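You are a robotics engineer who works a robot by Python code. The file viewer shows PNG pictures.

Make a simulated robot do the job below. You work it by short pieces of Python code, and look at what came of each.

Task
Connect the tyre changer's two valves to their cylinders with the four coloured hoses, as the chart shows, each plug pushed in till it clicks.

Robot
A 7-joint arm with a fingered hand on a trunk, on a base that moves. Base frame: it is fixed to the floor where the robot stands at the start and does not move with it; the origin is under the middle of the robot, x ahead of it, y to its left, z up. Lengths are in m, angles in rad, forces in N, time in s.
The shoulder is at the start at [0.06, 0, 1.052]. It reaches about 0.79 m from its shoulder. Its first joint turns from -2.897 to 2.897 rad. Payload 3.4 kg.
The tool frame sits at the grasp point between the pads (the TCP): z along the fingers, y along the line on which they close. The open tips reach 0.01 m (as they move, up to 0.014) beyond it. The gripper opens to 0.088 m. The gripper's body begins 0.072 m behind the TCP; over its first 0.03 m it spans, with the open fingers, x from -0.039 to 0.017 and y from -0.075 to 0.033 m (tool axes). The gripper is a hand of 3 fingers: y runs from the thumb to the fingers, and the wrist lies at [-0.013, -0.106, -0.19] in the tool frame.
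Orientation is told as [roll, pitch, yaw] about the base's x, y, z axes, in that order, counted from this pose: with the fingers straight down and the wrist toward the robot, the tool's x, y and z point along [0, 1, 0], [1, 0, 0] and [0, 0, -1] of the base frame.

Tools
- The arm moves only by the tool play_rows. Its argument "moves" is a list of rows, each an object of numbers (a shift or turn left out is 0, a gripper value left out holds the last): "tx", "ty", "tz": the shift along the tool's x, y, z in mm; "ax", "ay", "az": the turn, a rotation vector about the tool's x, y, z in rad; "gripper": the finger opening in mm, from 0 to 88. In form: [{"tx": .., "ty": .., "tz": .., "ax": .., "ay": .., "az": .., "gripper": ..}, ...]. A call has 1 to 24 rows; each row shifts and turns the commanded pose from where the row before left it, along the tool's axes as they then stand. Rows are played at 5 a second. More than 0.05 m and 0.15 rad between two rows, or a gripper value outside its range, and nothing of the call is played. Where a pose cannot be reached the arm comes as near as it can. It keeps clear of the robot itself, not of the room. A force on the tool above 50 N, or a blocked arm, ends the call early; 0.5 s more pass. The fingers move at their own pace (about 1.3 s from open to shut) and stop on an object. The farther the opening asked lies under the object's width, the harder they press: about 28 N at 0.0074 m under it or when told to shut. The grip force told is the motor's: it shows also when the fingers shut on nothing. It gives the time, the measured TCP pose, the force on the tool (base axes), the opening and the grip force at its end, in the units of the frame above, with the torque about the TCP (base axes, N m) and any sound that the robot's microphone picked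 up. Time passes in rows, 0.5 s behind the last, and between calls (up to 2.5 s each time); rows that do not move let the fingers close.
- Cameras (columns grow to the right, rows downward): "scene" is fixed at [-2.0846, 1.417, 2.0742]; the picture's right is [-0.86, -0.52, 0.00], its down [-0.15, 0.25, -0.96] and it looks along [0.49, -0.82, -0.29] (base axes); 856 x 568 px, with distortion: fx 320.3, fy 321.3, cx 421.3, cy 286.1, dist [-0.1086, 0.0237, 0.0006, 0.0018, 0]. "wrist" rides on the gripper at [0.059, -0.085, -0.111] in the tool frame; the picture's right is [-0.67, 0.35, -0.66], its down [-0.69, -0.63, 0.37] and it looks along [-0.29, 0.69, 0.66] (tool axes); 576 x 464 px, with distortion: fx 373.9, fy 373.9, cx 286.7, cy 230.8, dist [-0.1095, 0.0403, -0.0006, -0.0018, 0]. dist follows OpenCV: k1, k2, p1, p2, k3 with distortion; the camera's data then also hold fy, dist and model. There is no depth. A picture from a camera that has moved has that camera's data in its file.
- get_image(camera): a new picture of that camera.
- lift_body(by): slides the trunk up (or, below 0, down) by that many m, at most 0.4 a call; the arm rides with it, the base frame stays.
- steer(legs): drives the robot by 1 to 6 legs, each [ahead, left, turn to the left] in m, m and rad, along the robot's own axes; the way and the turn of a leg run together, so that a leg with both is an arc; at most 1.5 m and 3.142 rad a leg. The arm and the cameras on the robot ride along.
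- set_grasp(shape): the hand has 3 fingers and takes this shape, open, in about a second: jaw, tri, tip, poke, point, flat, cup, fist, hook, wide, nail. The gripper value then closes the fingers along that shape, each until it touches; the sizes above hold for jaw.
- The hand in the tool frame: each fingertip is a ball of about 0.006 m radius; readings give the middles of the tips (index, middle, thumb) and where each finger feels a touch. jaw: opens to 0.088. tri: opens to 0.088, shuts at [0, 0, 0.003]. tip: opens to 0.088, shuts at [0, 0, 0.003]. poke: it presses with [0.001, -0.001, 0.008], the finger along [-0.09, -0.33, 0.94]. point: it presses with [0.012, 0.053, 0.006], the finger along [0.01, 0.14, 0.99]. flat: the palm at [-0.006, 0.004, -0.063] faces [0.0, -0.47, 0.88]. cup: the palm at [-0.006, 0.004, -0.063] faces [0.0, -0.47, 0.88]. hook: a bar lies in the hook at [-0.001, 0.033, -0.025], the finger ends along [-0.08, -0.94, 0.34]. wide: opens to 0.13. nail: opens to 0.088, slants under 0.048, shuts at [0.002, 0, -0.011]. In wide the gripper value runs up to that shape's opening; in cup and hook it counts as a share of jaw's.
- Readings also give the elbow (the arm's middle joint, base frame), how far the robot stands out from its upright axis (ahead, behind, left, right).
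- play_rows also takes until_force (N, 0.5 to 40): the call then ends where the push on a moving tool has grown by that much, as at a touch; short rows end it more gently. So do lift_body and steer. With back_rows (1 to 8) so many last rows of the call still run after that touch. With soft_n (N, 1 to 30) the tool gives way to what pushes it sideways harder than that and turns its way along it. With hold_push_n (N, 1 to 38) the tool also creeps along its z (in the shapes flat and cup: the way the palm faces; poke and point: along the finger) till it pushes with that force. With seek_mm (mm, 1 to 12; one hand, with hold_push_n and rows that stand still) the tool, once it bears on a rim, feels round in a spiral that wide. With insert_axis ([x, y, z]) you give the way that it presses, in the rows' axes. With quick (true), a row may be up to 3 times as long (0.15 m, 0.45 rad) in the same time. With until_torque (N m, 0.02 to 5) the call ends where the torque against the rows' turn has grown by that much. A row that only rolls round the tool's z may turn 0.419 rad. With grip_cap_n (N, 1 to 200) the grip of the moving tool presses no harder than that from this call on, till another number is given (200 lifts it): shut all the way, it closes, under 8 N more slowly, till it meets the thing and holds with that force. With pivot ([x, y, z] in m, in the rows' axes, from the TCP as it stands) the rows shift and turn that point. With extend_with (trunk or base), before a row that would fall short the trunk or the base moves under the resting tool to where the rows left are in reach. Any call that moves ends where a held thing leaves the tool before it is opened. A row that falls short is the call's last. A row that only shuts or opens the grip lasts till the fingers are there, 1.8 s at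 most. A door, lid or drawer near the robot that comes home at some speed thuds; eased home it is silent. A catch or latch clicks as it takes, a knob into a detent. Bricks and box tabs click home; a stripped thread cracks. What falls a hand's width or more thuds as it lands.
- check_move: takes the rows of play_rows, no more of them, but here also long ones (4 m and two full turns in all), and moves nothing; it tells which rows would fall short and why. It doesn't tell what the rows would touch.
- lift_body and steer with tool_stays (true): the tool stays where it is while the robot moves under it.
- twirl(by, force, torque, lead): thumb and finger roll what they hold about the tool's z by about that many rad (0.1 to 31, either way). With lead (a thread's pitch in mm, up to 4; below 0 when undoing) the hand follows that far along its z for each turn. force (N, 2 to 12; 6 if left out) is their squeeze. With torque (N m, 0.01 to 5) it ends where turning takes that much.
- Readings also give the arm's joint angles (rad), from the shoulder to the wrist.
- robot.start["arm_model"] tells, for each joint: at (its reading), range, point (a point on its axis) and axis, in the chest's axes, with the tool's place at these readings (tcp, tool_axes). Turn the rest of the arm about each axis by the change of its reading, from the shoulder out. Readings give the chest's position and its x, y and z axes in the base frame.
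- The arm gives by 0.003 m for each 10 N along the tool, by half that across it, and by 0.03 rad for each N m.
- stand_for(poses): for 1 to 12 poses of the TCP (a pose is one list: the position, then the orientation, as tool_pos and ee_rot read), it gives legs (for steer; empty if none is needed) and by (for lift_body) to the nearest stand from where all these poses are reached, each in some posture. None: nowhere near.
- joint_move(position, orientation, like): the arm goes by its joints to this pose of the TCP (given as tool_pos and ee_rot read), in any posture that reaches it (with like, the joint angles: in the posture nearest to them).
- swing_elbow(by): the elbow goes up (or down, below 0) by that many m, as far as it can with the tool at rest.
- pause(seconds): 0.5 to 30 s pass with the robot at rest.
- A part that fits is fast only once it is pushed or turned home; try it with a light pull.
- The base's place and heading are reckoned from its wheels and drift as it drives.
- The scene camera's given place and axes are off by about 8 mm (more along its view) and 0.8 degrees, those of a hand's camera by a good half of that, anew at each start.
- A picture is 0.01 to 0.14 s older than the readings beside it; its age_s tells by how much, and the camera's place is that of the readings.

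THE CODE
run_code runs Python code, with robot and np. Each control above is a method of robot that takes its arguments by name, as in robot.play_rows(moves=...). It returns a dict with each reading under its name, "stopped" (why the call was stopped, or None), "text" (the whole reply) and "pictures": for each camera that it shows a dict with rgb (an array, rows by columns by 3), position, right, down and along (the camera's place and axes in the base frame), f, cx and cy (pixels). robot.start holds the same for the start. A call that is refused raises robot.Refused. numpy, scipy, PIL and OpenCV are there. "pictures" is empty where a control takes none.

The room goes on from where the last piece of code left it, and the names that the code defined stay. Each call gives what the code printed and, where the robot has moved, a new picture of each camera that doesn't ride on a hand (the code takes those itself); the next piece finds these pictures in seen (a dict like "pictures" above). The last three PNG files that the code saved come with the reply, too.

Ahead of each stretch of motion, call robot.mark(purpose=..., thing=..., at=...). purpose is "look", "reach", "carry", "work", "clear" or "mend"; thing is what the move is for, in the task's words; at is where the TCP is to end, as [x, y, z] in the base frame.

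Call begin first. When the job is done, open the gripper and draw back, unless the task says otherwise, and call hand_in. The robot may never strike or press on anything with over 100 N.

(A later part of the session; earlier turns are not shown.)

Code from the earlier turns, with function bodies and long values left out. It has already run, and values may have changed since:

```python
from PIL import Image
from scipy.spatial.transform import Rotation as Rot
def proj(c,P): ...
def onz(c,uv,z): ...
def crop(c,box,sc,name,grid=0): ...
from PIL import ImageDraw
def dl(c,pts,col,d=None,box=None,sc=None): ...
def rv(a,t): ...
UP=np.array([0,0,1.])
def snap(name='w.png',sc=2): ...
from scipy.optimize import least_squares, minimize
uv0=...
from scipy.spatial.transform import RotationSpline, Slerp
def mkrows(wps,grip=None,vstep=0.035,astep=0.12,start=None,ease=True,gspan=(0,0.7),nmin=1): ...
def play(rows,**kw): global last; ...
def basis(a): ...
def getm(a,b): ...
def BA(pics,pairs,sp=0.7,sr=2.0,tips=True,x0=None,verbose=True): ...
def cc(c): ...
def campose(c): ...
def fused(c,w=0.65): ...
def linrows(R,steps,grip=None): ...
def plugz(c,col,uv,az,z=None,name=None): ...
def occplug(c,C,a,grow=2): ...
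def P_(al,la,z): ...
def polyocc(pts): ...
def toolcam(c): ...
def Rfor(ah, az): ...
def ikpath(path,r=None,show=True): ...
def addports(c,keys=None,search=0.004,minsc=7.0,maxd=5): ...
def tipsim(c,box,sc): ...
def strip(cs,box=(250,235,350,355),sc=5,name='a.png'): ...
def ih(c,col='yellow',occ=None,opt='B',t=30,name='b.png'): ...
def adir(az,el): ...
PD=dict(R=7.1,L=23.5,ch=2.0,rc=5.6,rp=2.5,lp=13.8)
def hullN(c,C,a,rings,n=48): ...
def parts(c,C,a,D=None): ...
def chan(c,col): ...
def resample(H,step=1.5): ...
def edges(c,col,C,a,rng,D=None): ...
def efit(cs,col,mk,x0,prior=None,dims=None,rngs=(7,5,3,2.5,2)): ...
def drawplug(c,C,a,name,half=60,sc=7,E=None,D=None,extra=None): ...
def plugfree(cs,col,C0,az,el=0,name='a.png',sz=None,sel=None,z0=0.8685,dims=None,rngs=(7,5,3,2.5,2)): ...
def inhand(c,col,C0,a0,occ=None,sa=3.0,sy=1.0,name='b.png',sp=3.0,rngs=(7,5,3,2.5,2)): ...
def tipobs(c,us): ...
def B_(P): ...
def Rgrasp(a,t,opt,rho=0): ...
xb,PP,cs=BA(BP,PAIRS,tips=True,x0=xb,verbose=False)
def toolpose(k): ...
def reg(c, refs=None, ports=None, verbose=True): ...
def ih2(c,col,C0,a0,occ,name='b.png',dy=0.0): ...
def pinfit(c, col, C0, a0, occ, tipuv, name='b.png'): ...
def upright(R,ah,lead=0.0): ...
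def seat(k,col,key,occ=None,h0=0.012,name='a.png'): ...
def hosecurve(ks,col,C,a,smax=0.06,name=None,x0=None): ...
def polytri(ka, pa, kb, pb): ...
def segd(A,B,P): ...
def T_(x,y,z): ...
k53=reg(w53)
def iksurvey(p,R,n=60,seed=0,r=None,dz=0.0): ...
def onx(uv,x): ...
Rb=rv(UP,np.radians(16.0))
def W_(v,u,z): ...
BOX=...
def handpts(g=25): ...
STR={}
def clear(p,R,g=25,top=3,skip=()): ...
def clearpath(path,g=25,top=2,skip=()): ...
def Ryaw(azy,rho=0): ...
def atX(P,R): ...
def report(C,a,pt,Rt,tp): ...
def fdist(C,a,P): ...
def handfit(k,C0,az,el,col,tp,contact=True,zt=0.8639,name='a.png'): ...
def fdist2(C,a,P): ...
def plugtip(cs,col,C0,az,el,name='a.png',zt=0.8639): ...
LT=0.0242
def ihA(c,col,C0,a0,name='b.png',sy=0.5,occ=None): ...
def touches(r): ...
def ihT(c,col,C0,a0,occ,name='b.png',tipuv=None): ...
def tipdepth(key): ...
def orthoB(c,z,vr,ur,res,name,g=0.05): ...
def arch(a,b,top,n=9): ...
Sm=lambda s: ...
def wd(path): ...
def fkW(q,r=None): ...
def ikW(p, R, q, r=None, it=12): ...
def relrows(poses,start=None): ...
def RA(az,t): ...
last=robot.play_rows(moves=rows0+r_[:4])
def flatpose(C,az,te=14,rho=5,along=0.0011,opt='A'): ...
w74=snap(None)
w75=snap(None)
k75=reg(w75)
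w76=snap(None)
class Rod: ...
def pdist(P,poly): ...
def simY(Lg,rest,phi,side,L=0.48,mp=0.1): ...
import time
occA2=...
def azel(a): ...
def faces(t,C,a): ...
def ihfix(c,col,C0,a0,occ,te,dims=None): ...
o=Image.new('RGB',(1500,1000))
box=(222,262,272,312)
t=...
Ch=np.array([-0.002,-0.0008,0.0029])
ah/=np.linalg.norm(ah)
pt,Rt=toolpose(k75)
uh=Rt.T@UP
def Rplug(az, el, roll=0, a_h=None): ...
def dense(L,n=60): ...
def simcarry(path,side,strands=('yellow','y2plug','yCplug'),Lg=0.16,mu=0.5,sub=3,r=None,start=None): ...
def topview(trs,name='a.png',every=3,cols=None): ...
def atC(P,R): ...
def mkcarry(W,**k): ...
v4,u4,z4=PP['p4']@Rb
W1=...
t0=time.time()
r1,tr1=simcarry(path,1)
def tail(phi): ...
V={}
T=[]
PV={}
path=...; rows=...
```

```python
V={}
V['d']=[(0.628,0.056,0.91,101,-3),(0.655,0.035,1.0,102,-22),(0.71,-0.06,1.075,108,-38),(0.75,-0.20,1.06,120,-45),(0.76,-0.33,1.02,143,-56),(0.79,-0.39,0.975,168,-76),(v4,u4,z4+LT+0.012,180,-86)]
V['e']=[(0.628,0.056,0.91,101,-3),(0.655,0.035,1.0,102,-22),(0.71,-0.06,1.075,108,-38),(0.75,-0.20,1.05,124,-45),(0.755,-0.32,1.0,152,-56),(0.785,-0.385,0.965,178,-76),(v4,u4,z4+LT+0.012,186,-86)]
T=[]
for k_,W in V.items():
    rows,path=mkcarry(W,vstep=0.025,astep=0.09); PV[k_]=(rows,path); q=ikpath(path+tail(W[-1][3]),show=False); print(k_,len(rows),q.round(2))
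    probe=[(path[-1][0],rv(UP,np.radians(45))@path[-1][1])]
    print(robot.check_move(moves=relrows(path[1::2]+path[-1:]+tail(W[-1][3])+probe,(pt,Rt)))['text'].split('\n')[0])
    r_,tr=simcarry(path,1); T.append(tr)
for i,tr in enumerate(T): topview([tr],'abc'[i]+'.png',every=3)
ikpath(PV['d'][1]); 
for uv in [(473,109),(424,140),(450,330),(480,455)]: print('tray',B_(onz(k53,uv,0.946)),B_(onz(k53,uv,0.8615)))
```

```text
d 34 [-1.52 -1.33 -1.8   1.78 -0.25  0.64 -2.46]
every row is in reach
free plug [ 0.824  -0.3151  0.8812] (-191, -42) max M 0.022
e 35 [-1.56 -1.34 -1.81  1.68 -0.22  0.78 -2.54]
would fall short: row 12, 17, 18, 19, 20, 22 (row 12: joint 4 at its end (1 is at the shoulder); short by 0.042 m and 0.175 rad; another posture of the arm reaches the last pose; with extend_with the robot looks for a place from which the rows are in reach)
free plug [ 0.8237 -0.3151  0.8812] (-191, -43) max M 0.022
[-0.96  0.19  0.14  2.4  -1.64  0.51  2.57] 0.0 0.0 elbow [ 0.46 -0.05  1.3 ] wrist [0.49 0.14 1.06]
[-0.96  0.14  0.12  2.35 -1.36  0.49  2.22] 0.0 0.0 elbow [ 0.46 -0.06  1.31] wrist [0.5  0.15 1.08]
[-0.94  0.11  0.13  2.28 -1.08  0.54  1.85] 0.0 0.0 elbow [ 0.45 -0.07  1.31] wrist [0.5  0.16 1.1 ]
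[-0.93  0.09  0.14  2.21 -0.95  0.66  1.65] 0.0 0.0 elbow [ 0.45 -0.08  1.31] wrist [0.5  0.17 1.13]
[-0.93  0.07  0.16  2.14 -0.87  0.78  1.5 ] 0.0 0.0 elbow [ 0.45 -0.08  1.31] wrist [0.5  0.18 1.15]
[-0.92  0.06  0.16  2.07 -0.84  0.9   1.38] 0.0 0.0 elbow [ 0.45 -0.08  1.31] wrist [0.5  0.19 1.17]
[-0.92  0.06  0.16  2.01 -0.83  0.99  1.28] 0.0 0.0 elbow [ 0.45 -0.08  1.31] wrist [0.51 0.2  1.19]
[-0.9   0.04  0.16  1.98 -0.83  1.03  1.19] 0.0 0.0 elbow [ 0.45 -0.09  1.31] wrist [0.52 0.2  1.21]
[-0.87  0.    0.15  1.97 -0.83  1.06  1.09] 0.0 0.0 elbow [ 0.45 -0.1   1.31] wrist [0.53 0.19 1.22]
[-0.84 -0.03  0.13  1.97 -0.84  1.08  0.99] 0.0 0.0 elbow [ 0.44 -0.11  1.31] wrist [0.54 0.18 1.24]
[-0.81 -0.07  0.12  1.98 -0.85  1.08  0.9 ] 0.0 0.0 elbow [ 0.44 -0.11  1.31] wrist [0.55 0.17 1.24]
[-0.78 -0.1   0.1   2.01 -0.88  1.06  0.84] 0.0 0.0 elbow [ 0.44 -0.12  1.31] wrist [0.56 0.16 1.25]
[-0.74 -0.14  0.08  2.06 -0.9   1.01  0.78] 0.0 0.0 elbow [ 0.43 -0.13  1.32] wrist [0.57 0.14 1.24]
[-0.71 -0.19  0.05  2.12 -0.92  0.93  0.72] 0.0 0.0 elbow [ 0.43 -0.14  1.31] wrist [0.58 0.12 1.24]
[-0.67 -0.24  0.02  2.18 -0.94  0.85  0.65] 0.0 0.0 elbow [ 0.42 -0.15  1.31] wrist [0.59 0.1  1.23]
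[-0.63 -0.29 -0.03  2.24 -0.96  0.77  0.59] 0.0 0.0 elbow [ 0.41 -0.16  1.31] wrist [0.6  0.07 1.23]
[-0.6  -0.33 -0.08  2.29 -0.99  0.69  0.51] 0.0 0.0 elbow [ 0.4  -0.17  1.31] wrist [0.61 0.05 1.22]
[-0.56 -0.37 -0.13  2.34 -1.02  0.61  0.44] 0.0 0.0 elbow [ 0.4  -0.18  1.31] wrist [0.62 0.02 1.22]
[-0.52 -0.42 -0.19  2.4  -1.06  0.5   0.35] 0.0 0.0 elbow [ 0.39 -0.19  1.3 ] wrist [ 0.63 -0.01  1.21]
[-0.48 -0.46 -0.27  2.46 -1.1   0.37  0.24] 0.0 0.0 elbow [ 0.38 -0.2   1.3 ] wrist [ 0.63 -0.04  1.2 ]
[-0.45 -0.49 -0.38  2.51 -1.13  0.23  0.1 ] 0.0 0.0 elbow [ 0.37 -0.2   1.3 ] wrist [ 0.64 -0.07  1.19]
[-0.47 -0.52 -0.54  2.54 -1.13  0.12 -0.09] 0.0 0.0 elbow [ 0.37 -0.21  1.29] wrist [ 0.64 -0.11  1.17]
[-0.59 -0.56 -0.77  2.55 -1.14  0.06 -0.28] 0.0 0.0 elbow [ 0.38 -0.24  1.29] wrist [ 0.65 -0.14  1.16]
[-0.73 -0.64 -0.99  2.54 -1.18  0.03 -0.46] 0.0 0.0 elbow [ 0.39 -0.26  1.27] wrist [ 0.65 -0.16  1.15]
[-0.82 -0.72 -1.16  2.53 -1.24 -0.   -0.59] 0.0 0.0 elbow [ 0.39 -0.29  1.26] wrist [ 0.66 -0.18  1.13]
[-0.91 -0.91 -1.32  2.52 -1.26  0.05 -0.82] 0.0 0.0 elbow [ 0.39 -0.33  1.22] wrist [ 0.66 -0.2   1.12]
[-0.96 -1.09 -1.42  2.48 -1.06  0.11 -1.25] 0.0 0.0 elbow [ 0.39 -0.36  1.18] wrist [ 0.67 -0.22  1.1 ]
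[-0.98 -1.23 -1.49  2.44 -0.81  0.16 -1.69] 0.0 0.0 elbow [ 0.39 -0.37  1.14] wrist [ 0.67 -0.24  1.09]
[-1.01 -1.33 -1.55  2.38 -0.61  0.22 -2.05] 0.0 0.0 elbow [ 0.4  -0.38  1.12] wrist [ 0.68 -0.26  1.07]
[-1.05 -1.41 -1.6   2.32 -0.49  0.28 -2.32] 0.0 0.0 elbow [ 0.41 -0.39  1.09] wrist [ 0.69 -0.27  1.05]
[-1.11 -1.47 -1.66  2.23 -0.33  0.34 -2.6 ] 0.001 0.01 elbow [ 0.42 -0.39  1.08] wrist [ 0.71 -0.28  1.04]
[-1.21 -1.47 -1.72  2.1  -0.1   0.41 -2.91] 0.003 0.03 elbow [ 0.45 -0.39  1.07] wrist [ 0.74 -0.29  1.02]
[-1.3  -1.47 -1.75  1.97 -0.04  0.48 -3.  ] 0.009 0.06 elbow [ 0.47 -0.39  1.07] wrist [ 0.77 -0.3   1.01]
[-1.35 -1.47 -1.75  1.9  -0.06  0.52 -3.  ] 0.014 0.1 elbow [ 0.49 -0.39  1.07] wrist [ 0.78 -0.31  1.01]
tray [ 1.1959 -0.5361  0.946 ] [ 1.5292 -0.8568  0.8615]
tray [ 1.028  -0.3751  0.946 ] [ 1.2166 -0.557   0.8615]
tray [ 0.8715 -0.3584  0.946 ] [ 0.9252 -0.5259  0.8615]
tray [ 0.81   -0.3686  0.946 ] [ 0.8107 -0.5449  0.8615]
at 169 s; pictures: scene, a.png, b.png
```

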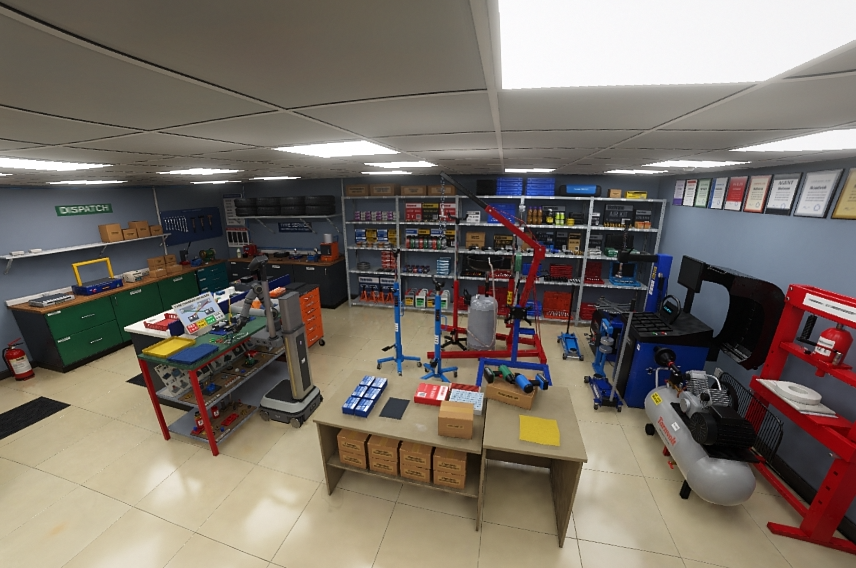

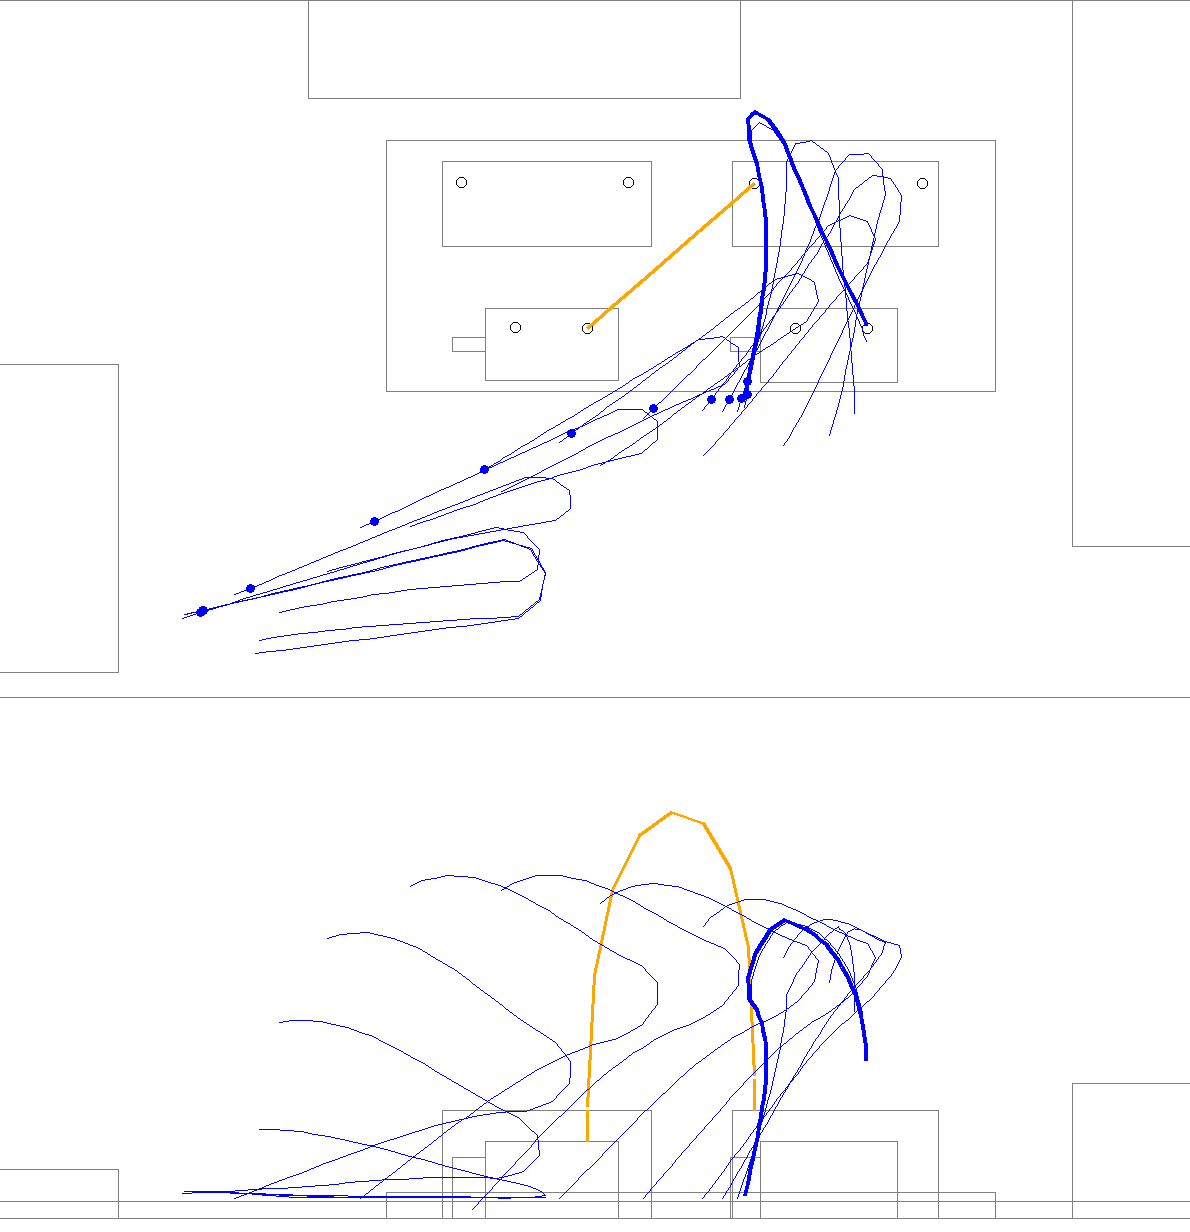

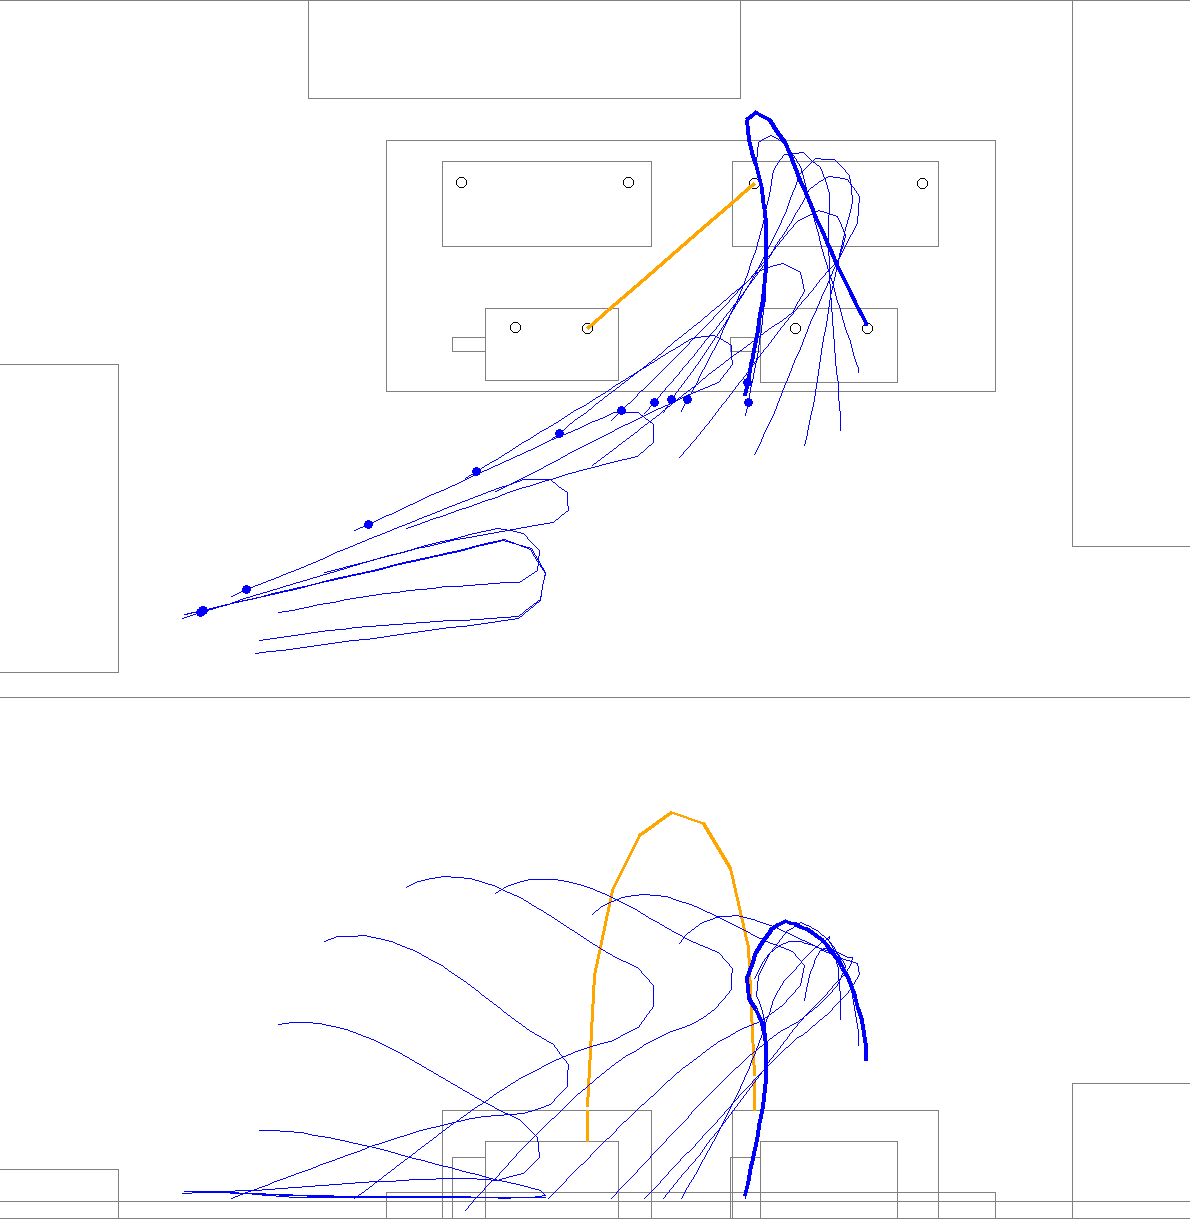

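```python
Wd=[(0.628,0.056,0.91,101,-3),(0.658,0.033,1.0,102,-22),(0.72,-0.06,1.07,108,-37),(0.768,-0.20,1.05,120,-43),(0.778,-0.33,1.02,141,-55),(0.805,-0.39,0.98,163,-76),(v4,u4,z4+LT+0.012,175,-86)]
rows,path=mkcarry(Wd,vstep=0.025,astep=0.09); print(ikpath(path+tail(175),show=False).round(2))
rows,path=mkcarry(Wd[:2],vstep=0.02,astep=0.08); print(len(rows))
robot.mark(purpose='carry',thing='white hose plug to port 4',at=(PP['p4']+[0,0,0.036]).tolist())
play(rows)
w77=snap(); strip([w76,w77],(215,230,345,360),5); crop(seen['scene'],(190,280,290,360),9,'c.png',10)
```

```text
[-1.74 -0.84 -2.24  1.85 -2.33 -0.64 -0.03]
10
stopped None
time_s 171.4
tool_pos [0.6221, 0.217, 1.0014]
ee_rot [-0.245, -0.016, 0.435]
contact_force [0.0, 0.7, -0.8]
moment [0.02, 0.04, 0.0]
finger_gap 0.0069
grasp_force 22.1
fingertips [[0.0032, 0.0086, 0.0045], [-0.008, 0.0107, 0.0024], [0.0, -0.0107, 0.0021]]
joint angles [-0.901, 0.07, 0.176, 2.012, -0.834, 0.976, 1.297]
elbow [0.4493, -0.079, 1.3104]
   touch: [[0.0035, 0.0063, 0.0039], [-0.008, 0.0056, 0.0032], [-0.0001, -0.0065, 0.0013]]
   joints allow a turn about the tool's z of: [1.745, -3.142]
   robot x, y, heading: [0.3829, -0.1507, 0.276]
   chest position: [0.3777, -0.1462, 1.0521]
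at 171 s; pictures: scene, w.png, a.png, c.png
```

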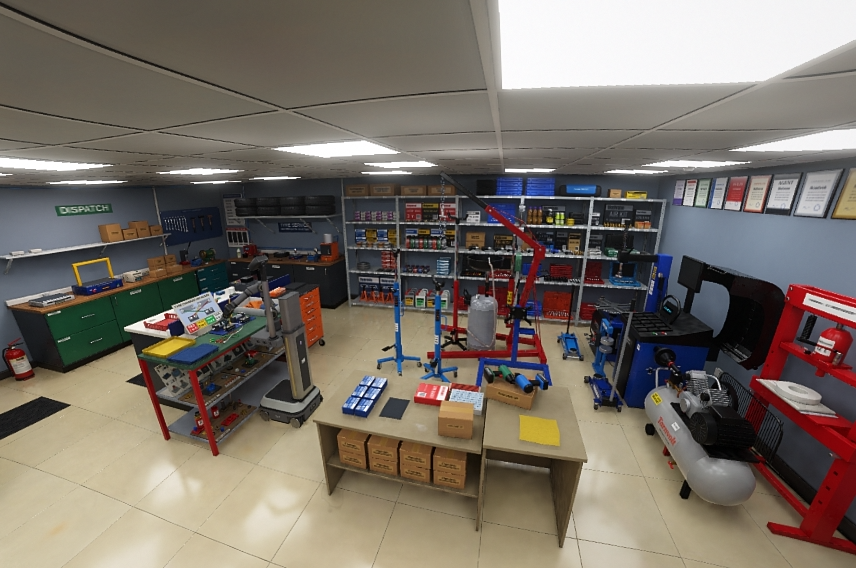

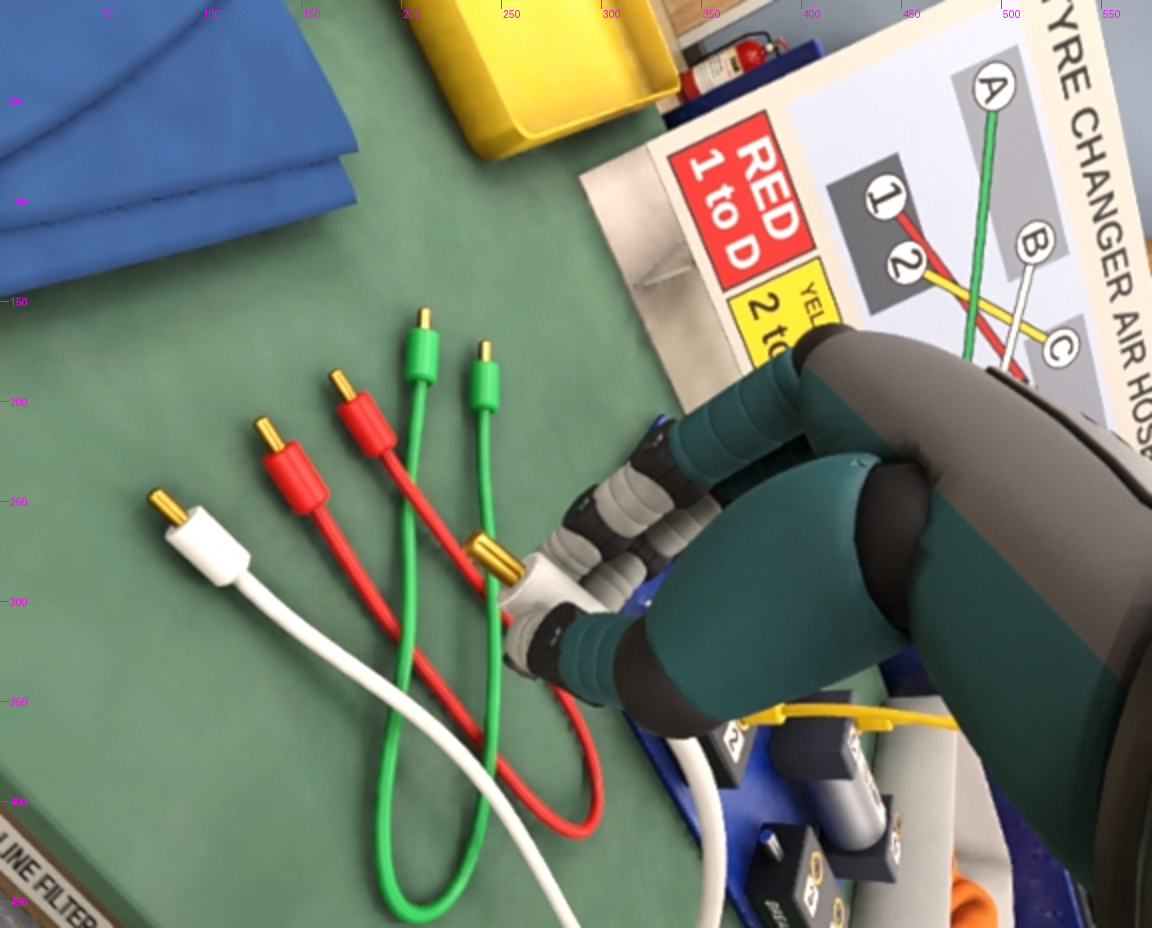

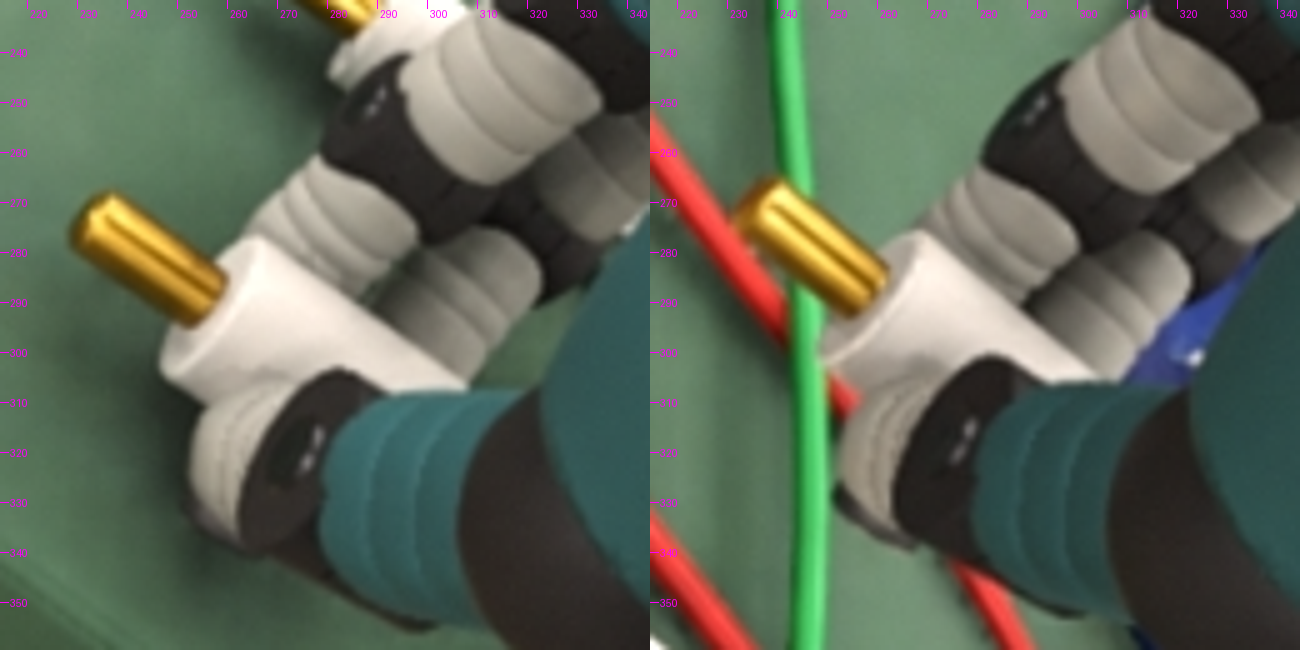

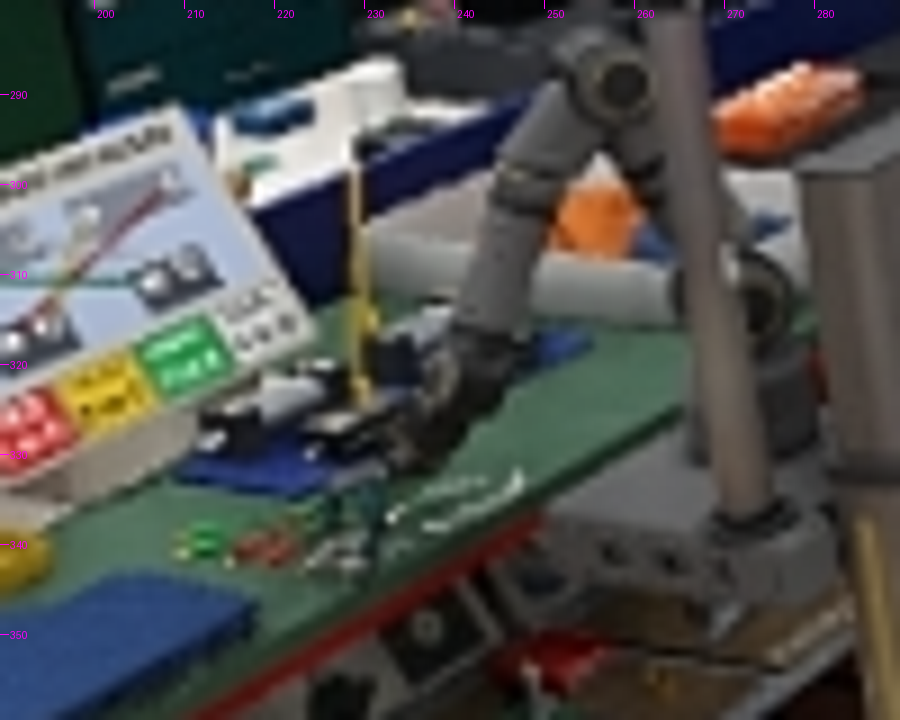

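```python
def facecmp(c,col,C0,a0,occ,tes,box=(222,258,272,308),name='a.png'):
    o=Image.new('RGB',(500*len(tes),500)); out=[]
    for i,te in enumerate(tes):
        t,C,a,e,x=ihfix(c,col,C0,a0,occ,te); print(te,(C*1e3).round(1),a.round(3),round(e,3),'tip',((C+a*LT)*1e3).round(1)); out.append((C,a))
        im=crop(t,box,10,None,10); d=ImageDraw.Draw(im)
        for P in faces(t,C,a): dl(t,P,'blue',d,box,10)
        o.paste(im,(500*i,0))
    o.save(name); return out
out=facecmp(w77,'white',Ch,ah,occA2,(-1,3,7))
k77=reg(w77); pt,Rt=toolpose(k77)
uh0=uh; Ch,ah=out[1]
Wd=[(0.72,-0.06,1.07,108,-34),(0.77,-0.20,1.05,120,-40),(0.78,-0.33,1.02,141,-52),(0.808,-0.39,0.98,163,-70),(v4-0.004,u4,z4+LT+0.014,175,-79)]
rows,path=mkcarry(Wd,vstep=0.03,astep=0.10); print(len(rows),ikpath(path+tail(175),show=False).round(2)); clearpath(path[-4:],8,3)
probe=[(path[-1][0],rv(UP,np.radians(50))@path[-1][1])]
print(robot.check_move(moves=relrows(path,(pt,Rt)))['text']); print(robot.check_move(moves=relrows(path[:-1]+probe,(pt,Rt)))['text'])
```

```text
-1 [-1.2 -0.9  2.5] [ 0.996 -0.085 -0.017] 0.319 tip [22.9 -2.9  2.1]
3 [-1.6 -0.9  2.5] [ 0.998 -0.033  0.052] 0.331 tip [22.6 -1.7  3.7]
7 [-1.6 -0.8  2.6] [0.992 0.024 0.122] 0.343 tip [22.4 -0.3  5.5]
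reg [ 0.  -0.1 -0.2  0.9  0.4 -1. ] [99, 103, 96] 0 tool [0.623  0.2169 1.0017] read [0.6221 0.217  1.0014]
24 [ 0.61  0.61 -0.08  1.88 -1.62 -1.11 -0.45]
[ 0.811  -0.3898  0.9745] [(np.float64(58.9), 'V34', 'index'), (np.float64(71.3), 'table', 'cam'), (np.float64(88.3), 'sp34', 'index')]
[ 0.8257 -0.3937  0.9615] [(np.float64(46.0), 'V34', 'index'), (np.float64(49.8), 'table', 'cam'), (np.float64(63.1), 'tray', 'cam')]
[ 0.8403 -0.397   0.949 ] [(np.float64(30.4), 'table', 'cam'), (np.float64(33.5), 'V34', 'index'), (np.float64(42.9), 'tray', 'cam')]
[ 0.8486 -0.3985  0.942 ] [(np.float64(20.0), 'table', 'cam'), (np.float64(26.6), 'V34', 'index'), (np.float64(34.2), 'tray', 'cam')]
every row is in reach
fingertips at the last pose, as now bent (base frame): [[0.926, -0.141, 0.938], [0.928, -0.14, 0.95], [0.929, -0.161, 0.941]]
every row is in reach
fingertips at the last pose, as now bent (base frame): [[0.919, -0.143, 0.938], [0.919, -0.141, 0.95], [0.936, -0.154, 0.941]]
at 172 s; pictures: scene, a.png
```

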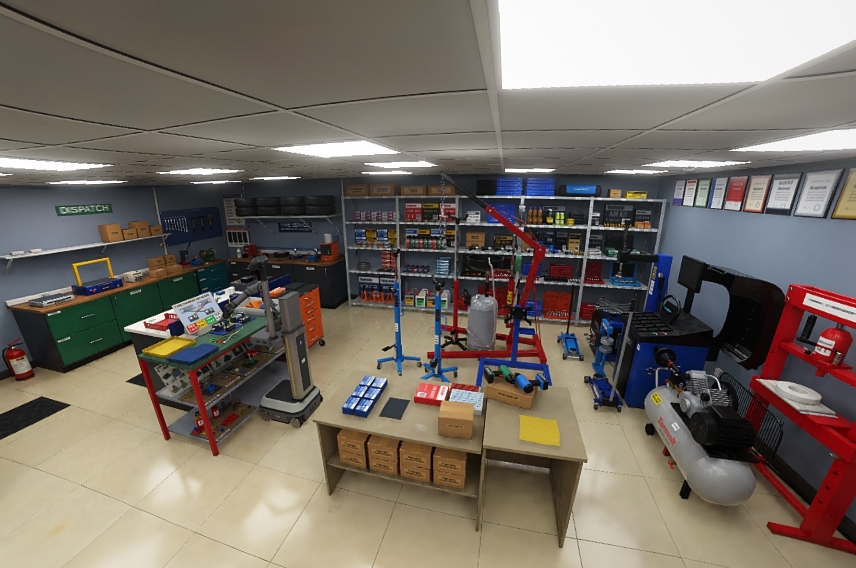

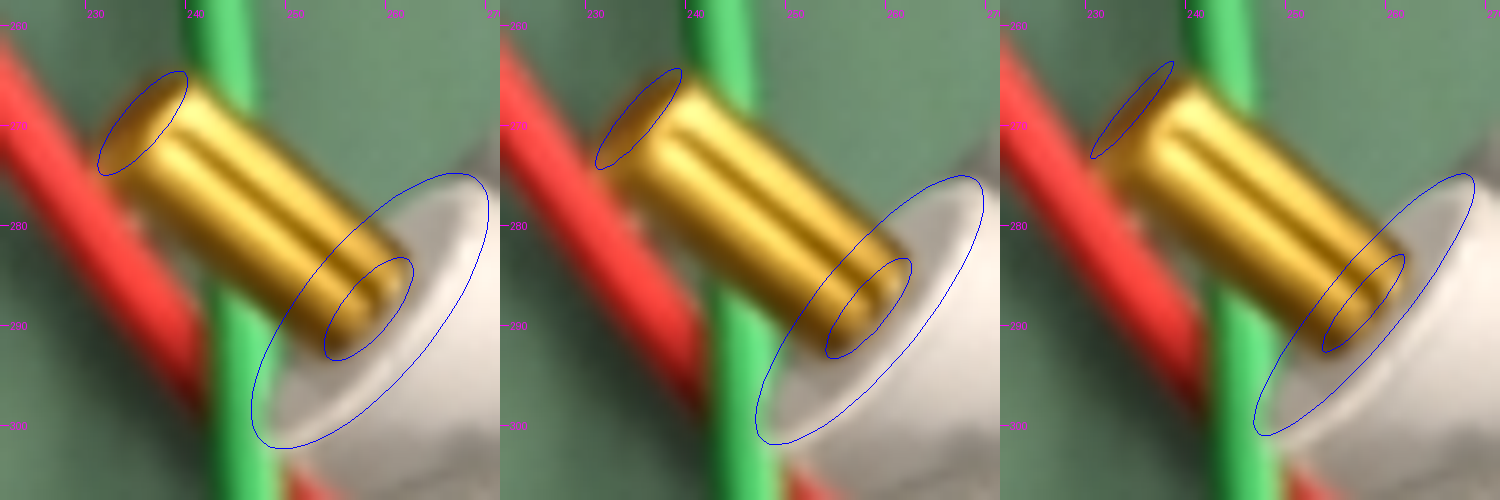

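```python
Wd[-1]=(v4+0.004,u4,z4+LT+0.014,175,-79)
rows,path=mkcarry(Wd,vstep=0.031,astep=0.10); print(len(rows)); print(robot.check_move(moves=rows[:24])['text'].split('\n')[0])
play(rows)
w78=snap(); strip([w77,w78],(215,230,345,360),5)
```

```text
23
every row is in reach
stopped None
time_s 177.5
tool_pos [0.9331, -0.1471, 0.9432]
ee_rot [-1.328, -0.029, 1.753]
contact_force [-0.9, 0.5, -0.2]
moment [-0.03, -0.01, 0.0]
finger_gap 0.0067
grasp_force 15.6
fingertips [[0.0017, 0.0068, 0.0038], [-0.0083, 0.0087, 0.0017], [-0.0019, -0.0138, 0.0021]]
joint angles [0.164, 0.733, -0.62, 1.967, -1.166, -1.564, -0.759]
elbow [0.6341, -0.1286, 1.2264]
   touch: [[0.0023, 0.0035, 0.0027], [-0.0092, 0.0054, 0.0049], [-0.0019, -0.009, 0.0025]]
   joints allow a turn about the tool's z of: [6.283, -3.142]
   robot x, y, heading: [0.3829, -0.1507, 0.276]
   chest position: [0.3792, -0.1479, 1.0513]
at 177 s; pictures: scene, w.png, a.png
```

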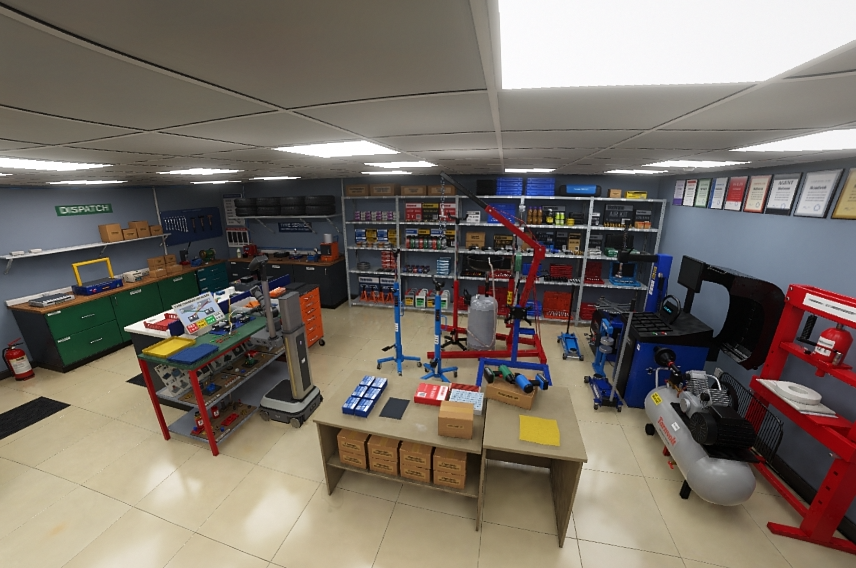

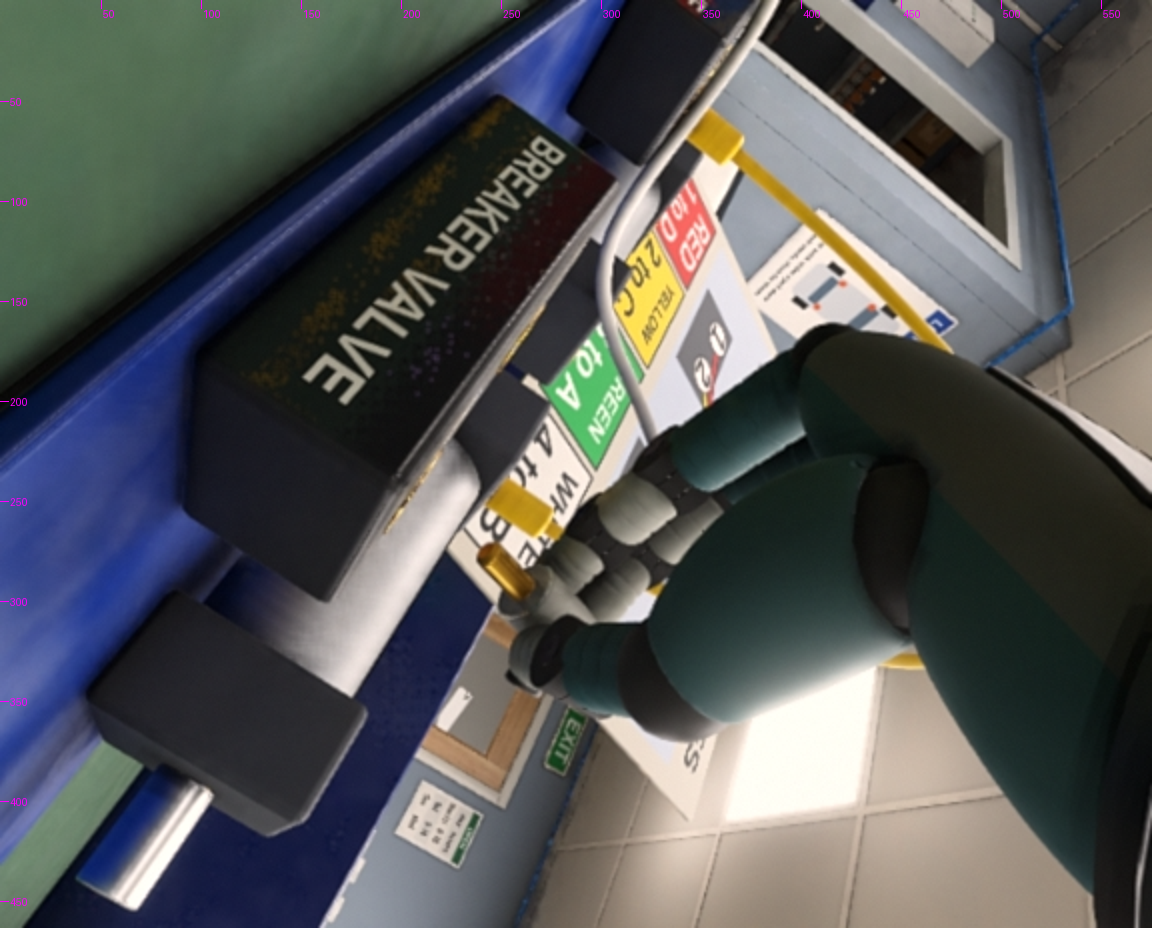

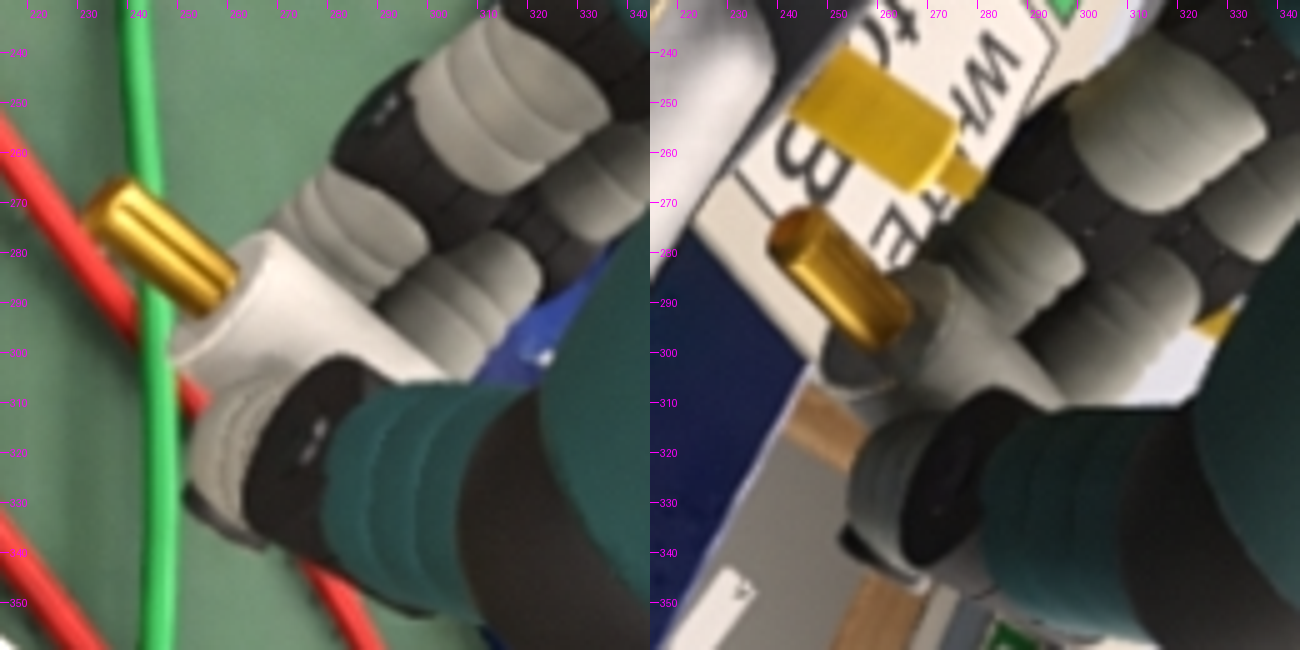

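```python
def bright(c,g=0.6):
    o=dict(c); o['rgb']=(255*(c['rgb']/255.)**g).astype(np.uint8); return o
k=cc(w78); print(k['position'])
im=crop(bright(w78),(180,140,300,330),6,None,10); d=ImageDraw.Draw(im); an=np.linspace(0,2*np.pi,60)
for key in ('p4','p3'): dl(k,PP[key]+0.01*np.c_[np.cos(an),np.sin(an),0*an],'red',d,(180,140,300,330),6)
im.save('a.png'); crop(bright(w78,0.5),(230,262,300,322),14,'b.png',10)
for key in ('p4','p3','p2','C'): print(key,proj(k,PP[key]).round(1))
```

```text
[ 0.82642713 -0.25660763  0.90912838]
p4 [198.6 246.2]
p3 [253.7 169.6]
p2 [338.4  54.7]
C [241.8 244.5]
at 177 s; pictures: a.png, b.png
```

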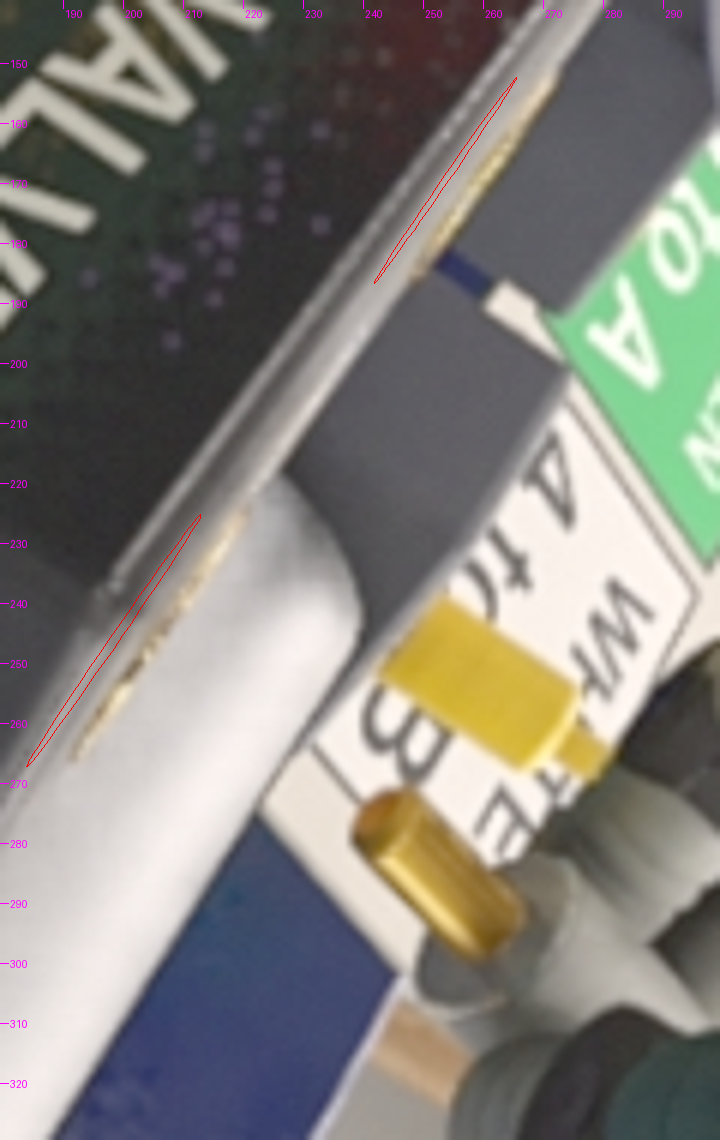

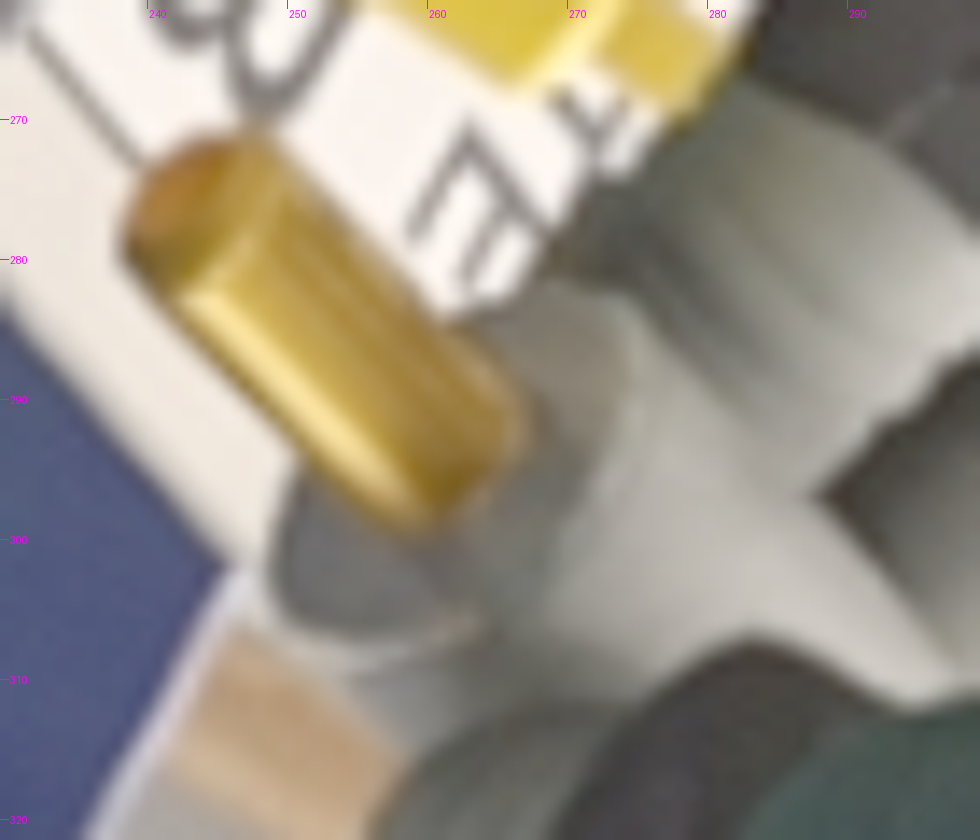

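```python
w79=snap(None); print(w79.get('age_s'),w78.get('age_s'),cc(w79)['position'],proj(cc(w79),PP['p4']).round(1))
strip([bright(w78),bright(w79)],(180,215,300,325),6,'a.png')
def ihpts(c,C0,a0,rim,tipuv,y0,name='b.png',box=(225,255,305,325),sy=0.7):
    t=toolcam(c)
    def mk(x): a=a0+np.array([0,x[3],x[4]]) if abs(a0[0])>0.8 else a0+np.array([x[4],x[3],0]); return C0+x[:3]*1e-3,a/np.linalg.norm(a)
    def res(x):
        C,a=mk(x); ring=proj(t,faces(t,C,a)[0]); return np.r_[pdist(np.array(rim,float),ring)/0.5,(proj(t,C+a*LT)-tipuv)/0.4,(C[1]-y0)*1e3/sy]
    o=least_squares(res,np.zeros(5),diff_step=None,x_scale=[1,1,1,.05,.05]); C,a=mk(o.x)
    im=crop(bright(t),box,12,None,10); d=ImageDraw.Draw(im)
    for P in faces(t,C,a): dl(t,P,'blue',d,box,12)
    for H in parts(t,C,a): d.line([tuple(p) for p in (np.r_[H,H[:1]]-box[:2]+.5)*12],fill='red')
    im.save(name); print('C',(C*1e3).round(1),'a',a.round(3),'te',np.degrees(np.arctan2(a[2],abs(a[0]))).round(1),'tip',((C+a*LT)*1e3).round(1),'rms',np.sqrt(np.mean(o.fun**2)).round(2)); return C,a
rim=[(248.6,301),(250.2,295),(251,305.6),(256,307.3),(263,305.3),(270,297),(273.6,289),(273.5,283.5),(269,281.6),(262,284)]
Cx,ax_=ihpts(w78,np.array([-0.002,-0.003,0.003]),np.array([0.98,-0.03,-0.17]),rim,(242.6,275.2),-0.003)
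for P,T in zip(last['fingertips'],touches(last)): print(round(fdist(Cx,ax_,np.array(P))*1e3,1),round(fdist(Cx,ax_,np.array(T))*1e3,1))
```

```text
0.055 0.055 [ 0.82642713 -0.25660763  0.90912838] [198.6 246.2]
C [-4.2 -1.3  5.4] a [ 0.984 -0.07  -0.161] te -9.3 tip [19.6 -3.   1.5] rms 1.44
8.5 5.5
10.6 6.5
12.6 7.9
at 177 s; pictures: a.png, b.png
```

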